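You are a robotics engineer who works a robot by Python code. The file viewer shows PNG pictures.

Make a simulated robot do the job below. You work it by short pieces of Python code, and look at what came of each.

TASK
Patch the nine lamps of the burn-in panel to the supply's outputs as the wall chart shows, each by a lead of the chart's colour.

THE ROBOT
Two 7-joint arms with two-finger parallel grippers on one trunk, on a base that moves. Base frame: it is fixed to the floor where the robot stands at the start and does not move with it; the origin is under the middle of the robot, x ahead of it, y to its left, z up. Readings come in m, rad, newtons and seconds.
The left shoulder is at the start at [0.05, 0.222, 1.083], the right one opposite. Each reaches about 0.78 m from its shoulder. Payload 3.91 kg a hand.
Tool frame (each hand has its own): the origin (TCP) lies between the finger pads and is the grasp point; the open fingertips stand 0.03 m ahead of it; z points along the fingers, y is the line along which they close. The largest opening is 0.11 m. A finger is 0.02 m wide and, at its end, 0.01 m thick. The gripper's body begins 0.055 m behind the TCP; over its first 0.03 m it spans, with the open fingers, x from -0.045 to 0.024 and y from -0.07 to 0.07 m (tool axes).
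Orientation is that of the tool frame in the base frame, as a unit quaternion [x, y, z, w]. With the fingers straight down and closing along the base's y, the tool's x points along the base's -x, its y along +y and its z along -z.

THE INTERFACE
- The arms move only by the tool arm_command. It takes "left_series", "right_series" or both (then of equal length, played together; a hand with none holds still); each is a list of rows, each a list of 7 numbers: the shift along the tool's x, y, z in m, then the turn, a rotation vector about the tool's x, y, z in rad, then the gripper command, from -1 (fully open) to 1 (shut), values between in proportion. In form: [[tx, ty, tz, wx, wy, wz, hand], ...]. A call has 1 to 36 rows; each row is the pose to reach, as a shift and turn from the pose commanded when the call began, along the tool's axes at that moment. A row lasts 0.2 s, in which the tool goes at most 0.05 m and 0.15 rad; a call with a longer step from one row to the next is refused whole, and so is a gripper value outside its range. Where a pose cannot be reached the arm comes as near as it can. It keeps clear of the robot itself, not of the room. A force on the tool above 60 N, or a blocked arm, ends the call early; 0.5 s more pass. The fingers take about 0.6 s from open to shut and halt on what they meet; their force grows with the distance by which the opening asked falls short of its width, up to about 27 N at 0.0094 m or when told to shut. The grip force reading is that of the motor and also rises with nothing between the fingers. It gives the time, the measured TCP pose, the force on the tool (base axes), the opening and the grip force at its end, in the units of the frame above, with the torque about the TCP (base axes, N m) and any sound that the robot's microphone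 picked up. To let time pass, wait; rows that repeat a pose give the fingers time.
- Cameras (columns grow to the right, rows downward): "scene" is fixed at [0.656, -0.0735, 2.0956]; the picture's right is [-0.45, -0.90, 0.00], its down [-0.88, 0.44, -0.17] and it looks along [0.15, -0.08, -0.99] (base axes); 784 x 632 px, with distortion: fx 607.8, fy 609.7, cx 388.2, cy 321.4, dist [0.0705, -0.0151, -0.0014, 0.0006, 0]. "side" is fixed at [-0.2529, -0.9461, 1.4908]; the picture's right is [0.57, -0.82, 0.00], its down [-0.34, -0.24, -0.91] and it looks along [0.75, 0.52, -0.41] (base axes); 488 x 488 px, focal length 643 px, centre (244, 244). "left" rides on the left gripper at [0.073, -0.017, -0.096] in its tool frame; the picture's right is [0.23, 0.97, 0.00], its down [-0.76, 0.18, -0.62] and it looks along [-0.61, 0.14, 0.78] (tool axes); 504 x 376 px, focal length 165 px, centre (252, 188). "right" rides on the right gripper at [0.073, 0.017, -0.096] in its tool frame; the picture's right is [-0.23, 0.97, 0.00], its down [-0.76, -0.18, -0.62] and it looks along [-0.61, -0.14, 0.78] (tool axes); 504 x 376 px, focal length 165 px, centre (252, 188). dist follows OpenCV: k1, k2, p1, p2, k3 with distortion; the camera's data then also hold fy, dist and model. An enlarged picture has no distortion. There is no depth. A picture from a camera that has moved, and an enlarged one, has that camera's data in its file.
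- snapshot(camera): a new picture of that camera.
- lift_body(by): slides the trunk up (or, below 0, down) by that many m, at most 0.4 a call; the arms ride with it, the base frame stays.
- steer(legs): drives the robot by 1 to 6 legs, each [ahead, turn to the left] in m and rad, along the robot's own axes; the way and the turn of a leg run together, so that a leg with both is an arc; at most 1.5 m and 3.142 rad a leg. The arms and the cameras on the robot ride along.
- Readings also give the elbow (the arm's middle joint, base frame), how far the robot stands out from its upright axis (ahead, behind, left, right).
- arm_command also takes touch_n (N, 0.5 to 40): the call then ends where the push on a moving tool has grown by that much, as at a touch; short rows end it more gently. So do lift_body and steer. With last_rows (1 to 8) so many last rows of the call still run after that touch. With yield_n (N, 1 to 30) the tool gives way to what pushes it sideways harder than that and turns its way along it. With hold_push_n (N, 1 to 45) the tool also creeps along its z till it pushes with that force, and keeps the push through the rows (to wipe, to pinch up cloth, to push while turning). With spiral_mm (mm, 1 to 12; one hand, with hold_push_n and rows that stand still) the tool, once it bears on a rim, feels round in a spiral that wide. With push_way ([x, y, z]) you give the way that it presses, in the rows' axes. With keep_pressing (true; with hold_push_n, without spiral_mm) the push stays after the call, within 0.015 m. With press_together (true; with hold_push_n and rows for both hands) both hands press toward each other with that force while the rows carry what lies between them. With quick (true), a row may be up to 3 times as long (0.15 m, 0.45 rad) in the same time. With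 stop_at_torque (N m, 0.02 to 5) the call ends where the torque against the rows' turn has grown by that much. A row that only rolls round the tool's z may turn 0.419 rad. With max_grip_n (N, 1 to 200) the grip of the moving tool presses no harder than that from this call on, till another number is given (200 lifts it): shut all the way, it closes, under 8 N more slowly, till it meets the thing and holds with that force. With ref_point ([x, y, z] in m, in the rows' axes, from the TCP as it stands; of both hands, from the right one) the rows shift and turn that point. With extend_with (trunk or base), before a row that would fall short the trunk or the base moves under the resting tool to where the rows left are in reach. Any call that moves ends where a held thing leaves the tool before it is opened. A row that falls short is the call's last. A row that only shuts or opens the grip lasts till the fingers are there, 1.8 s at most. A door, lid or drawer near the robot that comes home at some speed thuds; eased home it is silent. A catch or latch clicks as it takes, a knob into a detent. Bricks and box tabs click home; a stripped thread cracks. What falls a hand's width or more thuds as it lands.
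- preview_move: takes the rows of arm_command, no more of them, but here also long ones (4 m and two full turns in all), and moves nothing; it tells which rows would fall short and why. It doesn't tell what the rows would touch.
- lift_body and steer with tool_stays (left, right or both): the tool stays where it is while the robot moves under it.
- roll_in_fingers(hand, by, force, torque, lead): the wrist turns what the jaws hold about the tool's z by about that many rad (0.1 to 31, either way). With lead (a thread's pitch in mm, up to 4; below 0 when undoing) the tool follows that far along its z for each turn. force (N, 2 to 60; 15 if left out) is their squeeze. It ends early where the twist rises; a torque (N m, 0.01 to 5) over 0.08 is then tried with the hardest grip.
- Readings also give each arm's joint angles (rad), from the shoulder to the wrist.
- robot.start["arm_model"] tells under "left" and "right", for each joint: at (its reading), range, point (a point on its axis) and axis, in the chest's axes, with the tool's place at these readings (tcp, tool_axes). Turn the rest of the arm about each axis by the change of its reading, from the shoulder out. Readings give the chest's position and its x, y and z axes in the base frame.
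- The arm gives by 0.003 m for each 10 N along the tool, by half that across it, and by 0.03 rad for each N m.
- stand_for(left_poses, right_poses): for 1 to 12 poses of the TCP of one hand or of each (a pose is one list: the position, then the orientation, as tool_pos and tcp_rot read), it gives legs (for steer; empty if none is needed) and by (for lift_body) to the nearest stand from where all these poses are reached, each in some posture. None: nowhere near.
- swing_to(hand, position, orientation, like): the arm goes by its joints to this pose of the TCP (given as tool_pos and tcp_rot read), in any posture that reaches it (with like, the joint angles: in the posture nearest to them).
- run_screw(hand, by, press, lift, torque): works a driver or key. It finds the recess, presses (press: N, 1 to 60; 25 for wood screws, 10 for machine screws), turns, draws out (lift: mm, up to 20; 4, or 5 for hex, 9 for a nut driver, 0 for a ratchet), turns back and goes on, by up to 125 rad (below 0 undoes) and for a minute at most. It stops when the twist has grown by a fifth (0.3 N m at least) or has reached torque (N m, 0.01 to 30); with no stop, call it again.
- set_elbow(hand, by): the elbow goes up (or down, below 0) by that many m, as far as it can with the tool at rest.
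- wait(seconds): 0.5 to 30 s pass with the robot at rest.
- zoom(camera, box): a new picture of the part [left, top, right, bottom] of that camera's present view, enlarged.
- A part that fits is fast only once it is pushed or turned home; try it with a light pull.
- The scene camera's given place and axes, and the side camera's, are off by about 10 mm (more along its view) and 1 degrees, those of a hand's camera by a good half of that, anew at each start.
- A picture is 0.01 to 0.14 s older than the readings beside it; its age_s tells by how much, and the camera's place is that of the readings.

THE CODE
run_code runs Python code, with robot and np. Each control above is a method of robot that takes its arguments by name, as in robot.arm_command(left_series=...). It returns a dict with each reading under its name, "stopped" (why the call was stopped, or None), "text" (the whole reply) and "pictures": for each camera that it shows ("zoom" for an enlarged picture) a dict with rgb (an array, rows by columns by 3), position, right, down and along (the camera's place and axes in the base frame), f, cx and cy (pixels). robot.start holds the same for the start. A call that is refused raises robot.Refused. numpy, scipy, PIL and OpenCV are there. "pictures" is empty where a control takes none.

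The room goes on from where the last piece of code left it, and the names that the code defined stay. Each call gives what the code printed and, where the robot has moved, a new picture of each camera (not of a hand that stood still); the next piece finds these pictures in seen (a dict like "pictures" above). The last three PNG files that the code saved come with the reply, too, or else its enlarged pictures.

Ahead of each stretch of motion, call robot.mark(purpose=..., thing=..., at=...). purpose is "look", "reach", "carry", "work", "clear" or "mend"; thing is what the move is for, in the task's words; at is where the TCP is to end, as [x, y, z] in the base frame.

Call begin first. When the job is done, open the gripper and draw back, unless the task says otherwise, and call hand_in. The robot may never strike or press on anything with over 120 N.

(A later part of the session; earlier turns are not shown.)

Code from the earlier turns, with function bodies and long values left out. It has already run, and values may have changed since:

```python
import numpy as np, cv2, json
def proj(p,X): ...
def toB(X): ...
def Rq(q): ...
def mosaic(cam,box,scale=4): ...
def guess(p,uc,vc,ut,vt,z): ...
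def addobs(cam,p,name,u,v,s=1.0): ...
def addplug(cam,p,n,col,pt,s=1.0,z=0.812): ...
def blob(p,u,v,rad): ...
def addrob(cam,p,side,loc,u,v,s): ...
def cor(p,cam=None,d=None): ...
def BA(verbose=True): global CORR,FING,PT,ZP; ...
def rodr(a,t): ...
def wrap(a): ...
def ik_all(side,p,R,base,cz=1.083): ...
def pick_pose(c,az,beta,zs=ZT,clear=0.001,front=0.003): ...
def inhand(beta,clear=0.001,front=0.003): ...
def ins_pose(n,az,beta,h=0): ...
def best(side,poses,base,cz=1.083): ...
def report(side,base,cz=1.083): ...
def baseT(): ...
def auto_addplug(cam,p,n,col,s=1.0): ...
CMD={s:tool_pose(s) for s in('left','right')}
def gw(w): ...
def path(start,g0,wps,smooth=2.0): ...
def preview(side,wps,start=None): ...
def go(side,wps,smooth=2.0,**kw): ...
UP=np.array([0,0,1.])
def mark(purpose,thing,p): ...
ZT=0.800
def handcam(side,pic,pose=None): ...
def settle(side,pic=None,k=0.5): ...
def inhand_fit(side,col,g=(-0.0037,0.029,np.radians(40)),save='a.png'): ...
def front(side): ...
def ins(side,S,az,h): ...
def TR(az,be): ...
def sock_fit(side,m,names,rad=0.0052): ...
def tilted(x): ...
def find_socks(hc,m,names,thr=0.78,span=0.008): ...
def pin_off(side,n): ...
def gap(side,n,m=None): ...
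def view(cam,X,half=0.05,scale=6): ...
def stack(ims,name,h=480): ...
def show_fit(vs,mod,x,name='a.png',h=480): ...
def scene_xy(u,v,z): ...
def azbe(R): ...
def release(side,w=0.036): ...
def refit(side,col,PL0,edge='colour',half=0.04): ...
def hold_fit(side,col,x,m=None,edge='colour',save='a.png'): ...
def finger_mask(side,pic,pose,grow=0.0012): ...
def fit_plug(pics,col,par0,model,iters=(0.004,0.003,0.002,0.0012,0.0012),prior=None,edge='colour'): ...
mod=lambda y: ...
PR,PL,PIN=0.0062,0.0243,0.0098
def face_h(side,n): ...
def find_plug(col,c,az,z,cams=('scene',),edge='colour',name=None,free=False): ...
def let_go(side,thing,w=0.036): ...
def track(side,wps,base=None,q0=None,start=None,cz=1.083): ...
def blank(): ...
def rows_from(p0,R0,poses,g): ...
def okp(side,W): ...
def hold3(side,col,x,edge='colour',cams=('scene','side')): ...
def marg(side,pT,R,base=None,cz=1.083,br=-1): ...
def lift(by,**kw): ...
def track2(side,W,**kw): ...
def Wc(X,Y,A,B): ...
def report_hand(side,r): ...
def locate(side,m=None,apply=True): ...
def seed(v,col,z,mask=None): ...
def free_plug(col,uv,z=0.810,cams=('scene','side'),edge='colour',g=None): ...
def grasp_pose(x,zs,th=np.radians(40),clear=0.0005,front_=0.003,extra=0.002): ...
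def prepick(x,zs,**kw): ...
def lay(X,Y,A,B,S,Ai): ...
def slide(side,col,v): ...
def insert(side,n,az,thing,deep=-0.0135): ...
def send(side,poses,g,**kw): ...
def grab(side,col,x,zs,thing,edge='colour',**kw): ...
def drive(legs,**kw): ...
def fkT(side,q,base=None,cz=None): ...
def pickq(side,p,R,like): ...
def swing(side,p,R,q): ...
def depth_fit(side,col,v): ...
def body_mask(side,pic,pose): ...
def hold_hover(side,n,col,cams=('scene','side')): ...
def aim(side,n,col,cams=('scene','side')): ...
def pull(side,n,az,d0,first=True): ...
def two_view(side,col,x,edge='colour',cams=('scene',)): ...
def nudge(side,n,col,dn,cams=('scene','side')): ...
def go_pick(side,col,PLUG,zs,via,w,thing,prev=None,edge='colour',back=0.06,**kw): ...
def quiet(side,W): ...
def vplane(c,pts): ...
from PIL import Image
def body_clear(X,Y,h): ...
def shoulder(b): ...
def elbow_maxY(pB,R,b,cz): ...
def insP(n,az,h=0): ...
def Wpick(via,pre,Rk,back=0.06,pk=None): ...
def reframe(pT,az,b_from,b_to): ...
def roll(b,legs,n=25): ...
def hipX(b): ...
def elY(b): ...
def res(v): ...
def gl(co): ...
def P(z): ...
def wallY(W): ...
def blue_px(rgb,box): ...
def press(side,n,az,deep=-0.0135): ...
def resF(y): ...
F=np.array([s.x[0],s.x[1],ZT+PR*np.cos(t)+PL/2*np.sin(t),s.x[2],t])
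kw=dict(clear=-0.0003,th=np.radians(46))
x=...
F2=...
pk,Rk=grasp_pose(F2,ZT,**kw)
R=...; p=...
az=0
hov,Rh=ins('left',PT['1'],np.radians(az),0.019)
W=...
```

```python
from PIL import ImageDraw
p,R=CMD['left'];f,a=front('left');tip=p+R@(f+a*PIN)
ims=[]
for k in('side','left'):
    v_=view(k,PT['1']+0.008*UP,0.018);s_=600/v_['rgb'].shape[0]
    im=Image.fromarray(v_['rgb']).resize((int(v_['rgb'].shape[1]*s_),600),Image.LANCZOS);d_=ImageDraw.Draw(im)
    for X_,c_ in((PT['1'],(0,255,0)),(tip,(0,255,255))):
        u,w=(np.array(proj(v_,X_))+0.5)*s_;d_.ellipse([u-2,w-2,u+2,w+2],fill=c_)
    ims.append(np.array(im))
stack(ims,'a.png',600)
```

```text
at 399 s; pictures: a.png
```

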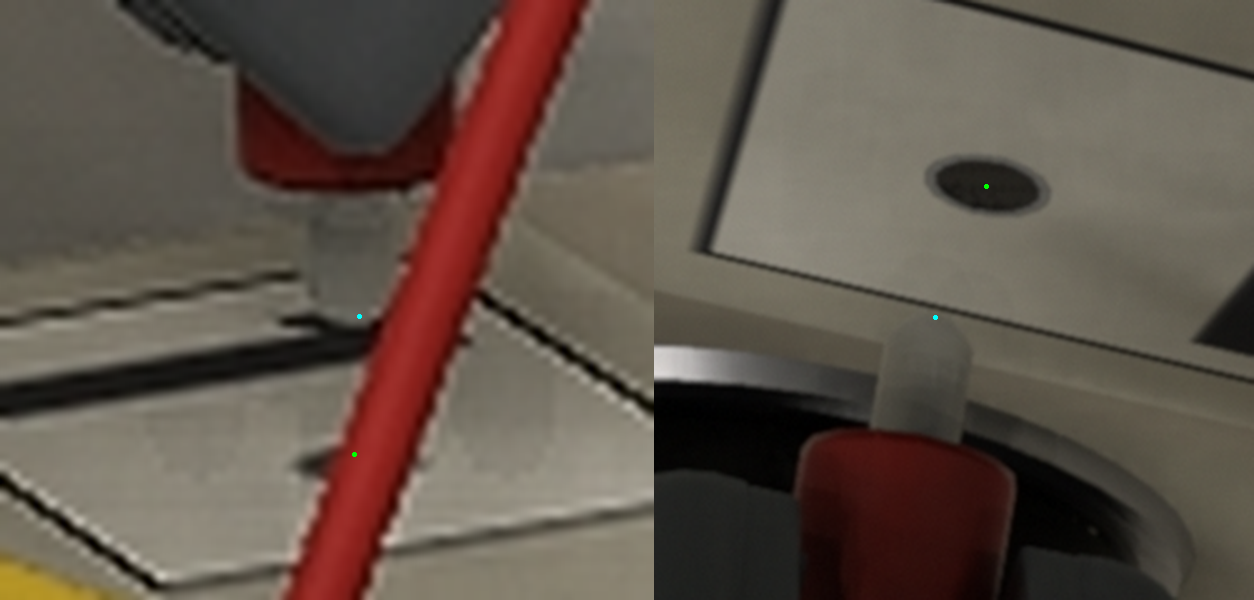

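```python
ok=insert('left','1',np.radians(az),'red lead in lamp 1');print(ok)
ims=[view(k,PT['1']+0.008*UP,0.025)['rgb'] for k in('left','side')];stack(ims,'b.png',400)
```

```text
left t 400.6 tcpT [0.9723 0.8395 0.8923] err [1.1 0.4 3.8] F [0.1 0.2 5.2] w 0.0116 q [ 1.27  1.34 -1.53  0.7   1.8  -0.57 -0.1 ] elbow [0.56 0.81 1.09] 
face at 5.9
left t 402.0 tcpT [0.9711 0.8394 0.8867] err [-0.1  0.3 13.7] F [-4.5 -2.3 22.5] w 0.0116 q [ 1.23  1.33 -1.52  0.69  1.83 -0.53 -0.11] elbow [0.56 0.8  1.08] ['heard: snap']
locate  res 0.0 dp mm [0. 0. 0.]
face - socket mm [0.7 0.2 0.7]
left t 402.8 tcpT [0.9716 0.8397 0.8875] err [ 0.4  0.6 -2.2] F [ 3.9  0.5 -4.6] w 0.0116 q [ 1.26  1.33 -1.53  0.71  1.78 -0.57 -0.09] elbow [0.56 0.81 1.08] 
locate  res 0.0 dp mm [0. 0. 0.]
face - socket mm [0.3 0.8 0.9]
HOLDS
True
at 403 s; pictures: scene, left, side, b.png
```

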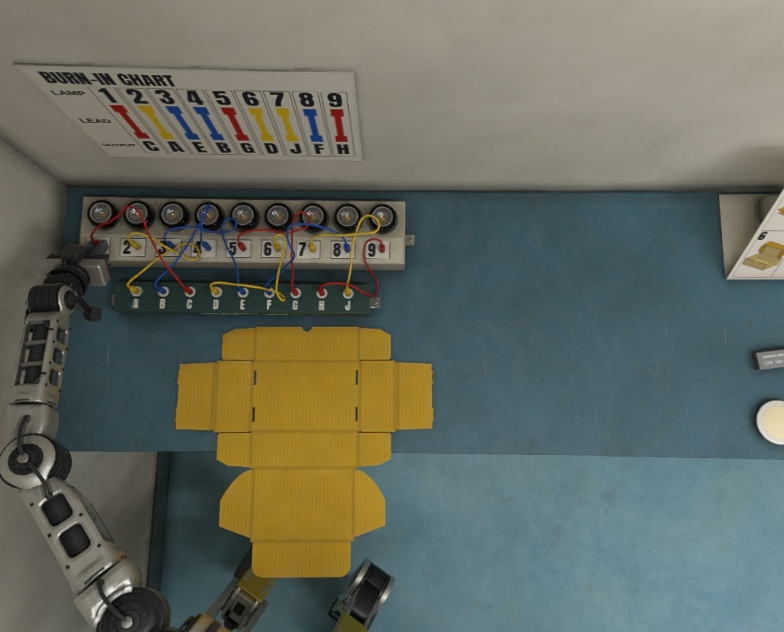

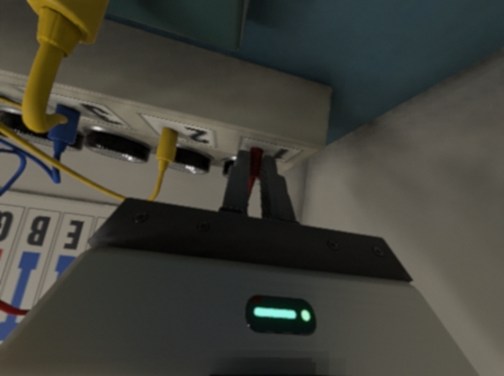

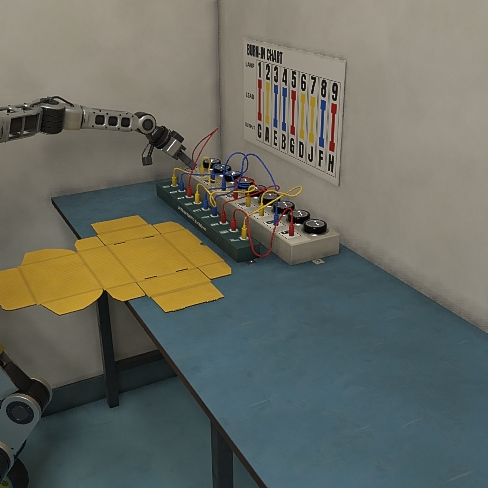

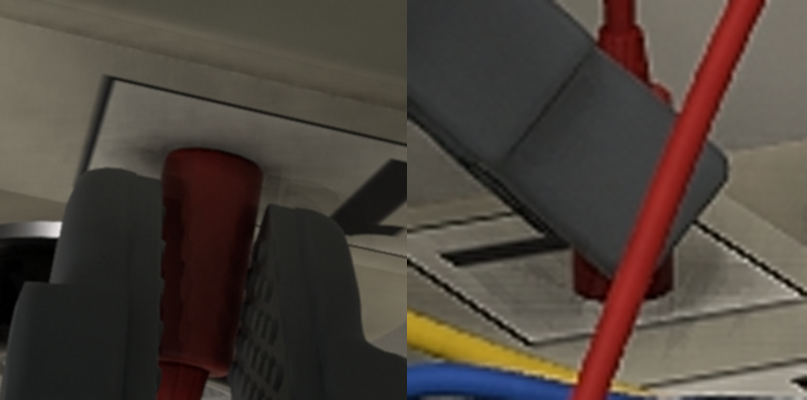

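```python
blank()
p,R=CMD['left'];end=toB([0.71,0.60,1.04])
W=[(p-0.07*R[:,2]+0.012*UP,R,None,0.6),(toB([0.83,0.74,1.02]),TR(178,-32),gw(0.07),1),(end,TR(170,-20),-1.0,0.8)]
print(wallY(W))
if okp('left',W) and wallY(W)<0.895:
    let_go('left','red lead at lamp 1',0.027)
    mark('clear','red lead at lamp 1',end);r=go('left',W)
```

```text
0.877
13 rows; step 1 : every row is in reach
left t 403.5 tcpT [0.9703 0.8402 0.8897] err [-0.9  1.1  1.8] F [-0.1 -0.5  1.1] w 0.0266 q [ 1.26  1.34 -1.53  0.71  1.78 -0.57 -0.08] elbow [0.56 0.81 1.09] 
left t 406.6 tcpT [0.7091 0.6012 1.0388] err [-0.9  1.2 -1.2] F [ 0.5 -0.2 -0.1] w 0.1079 q [ 1.49  1.54 -1.09  2.05  1.47 -1.72  0.9 ] elbow [0.51 0.85 1.11]
at 407 s; pictures: scene, left, side
```

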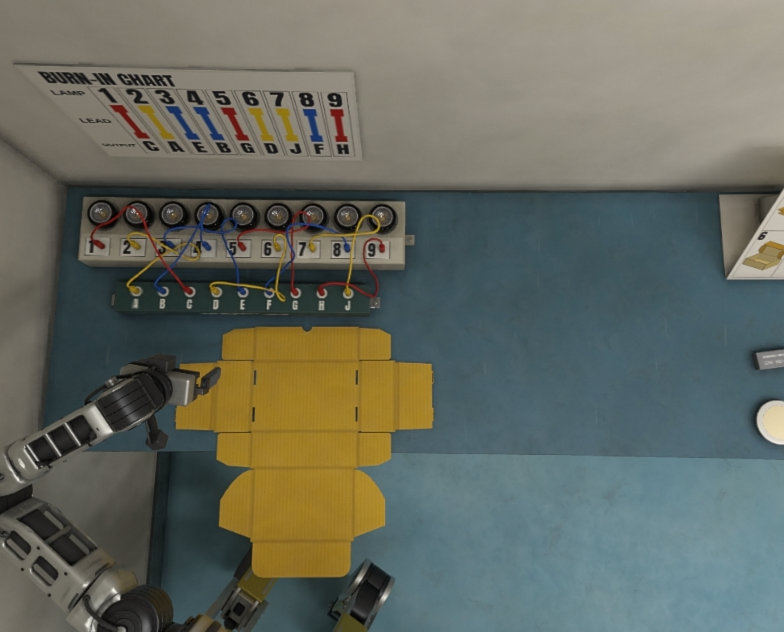

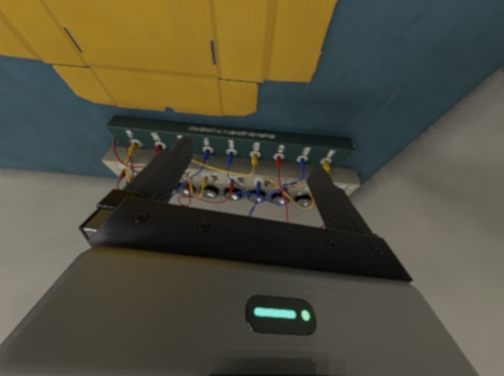

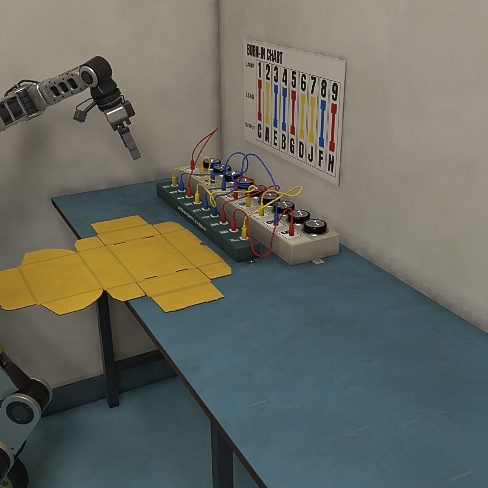

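```python
m1=mosaic('scene',[10,55,430,330],4);Image.fromarray(m1['rgb']).save('a.png')
m2=mosaic('side',[150,120,345,275],7);Image.fromarray(m2['rgb']).save('b.png')
s0=robot.start['pictures']['scene']['rgb'];s1=robot.snapshot(camera='scene')['pictures']['scene']['rgb']
Image.fromarray(np.hstack([s0,s1])).save('c.png')
```

```text
at 407 s; pictures: a.png, b.png, c.png
```

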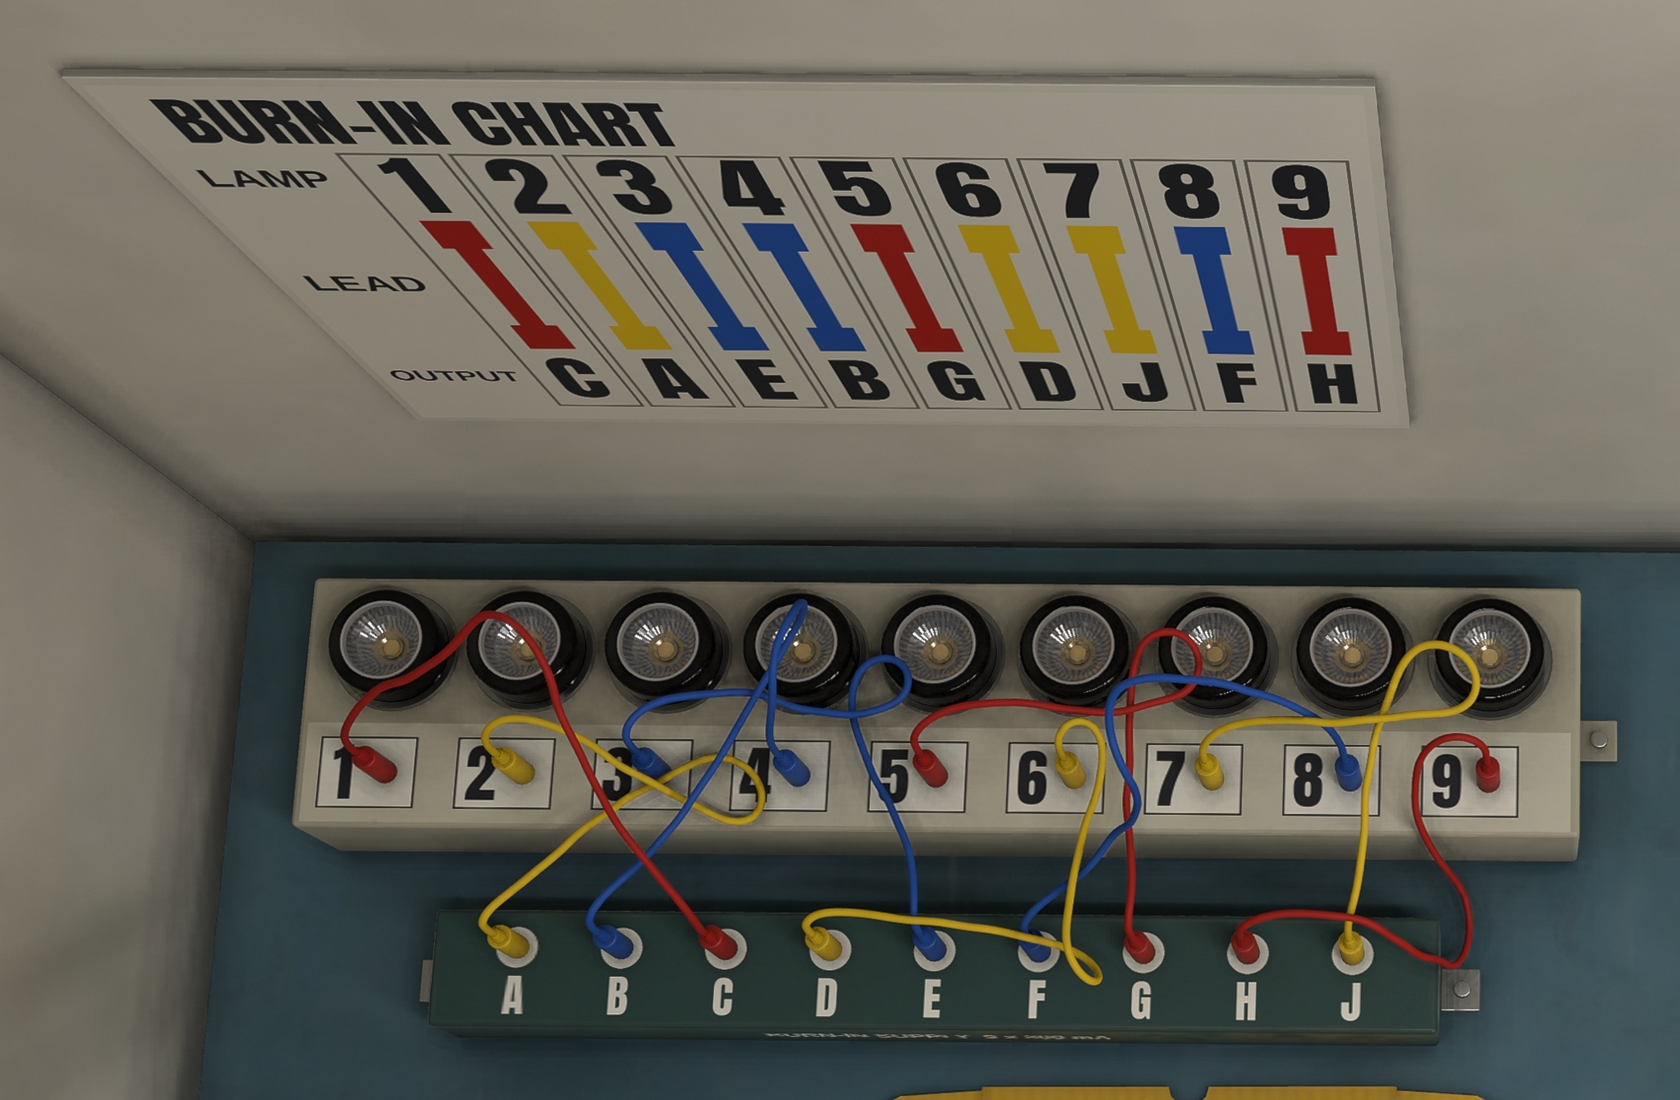

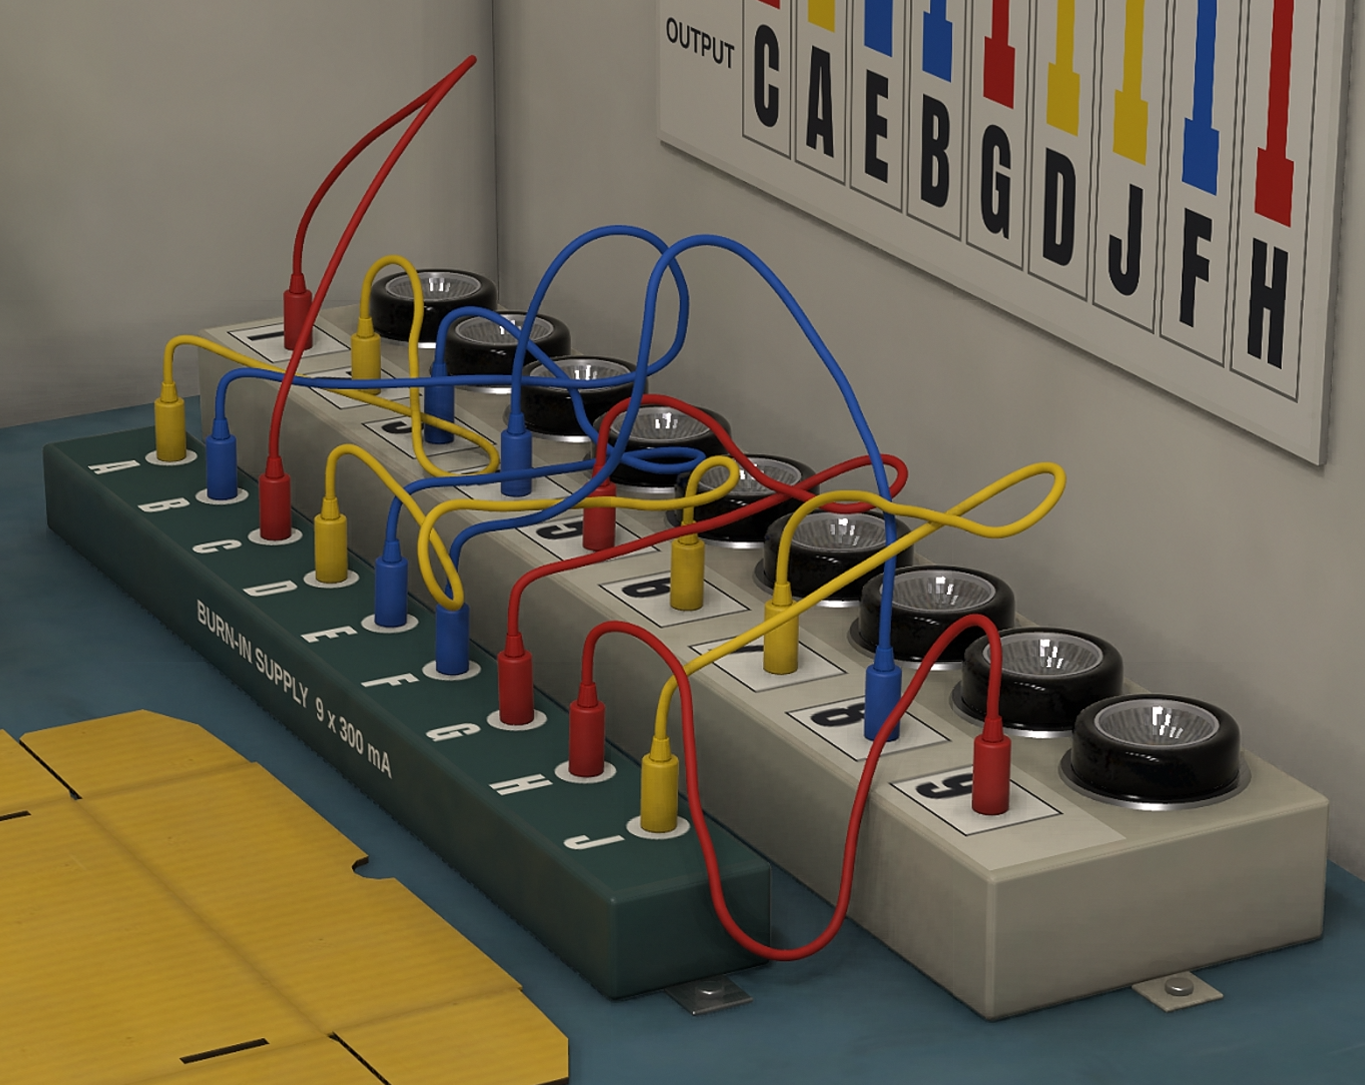

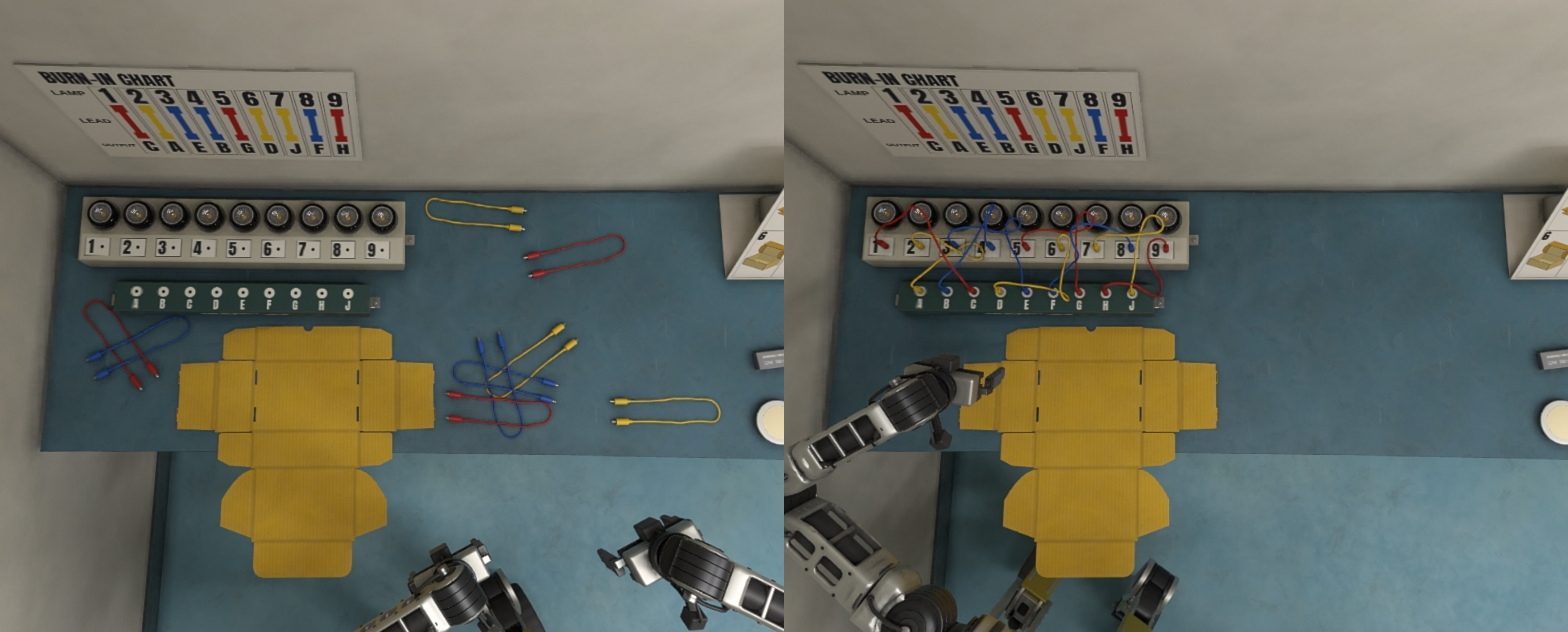

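Request:
hand_in()

```text
Handed in.
```

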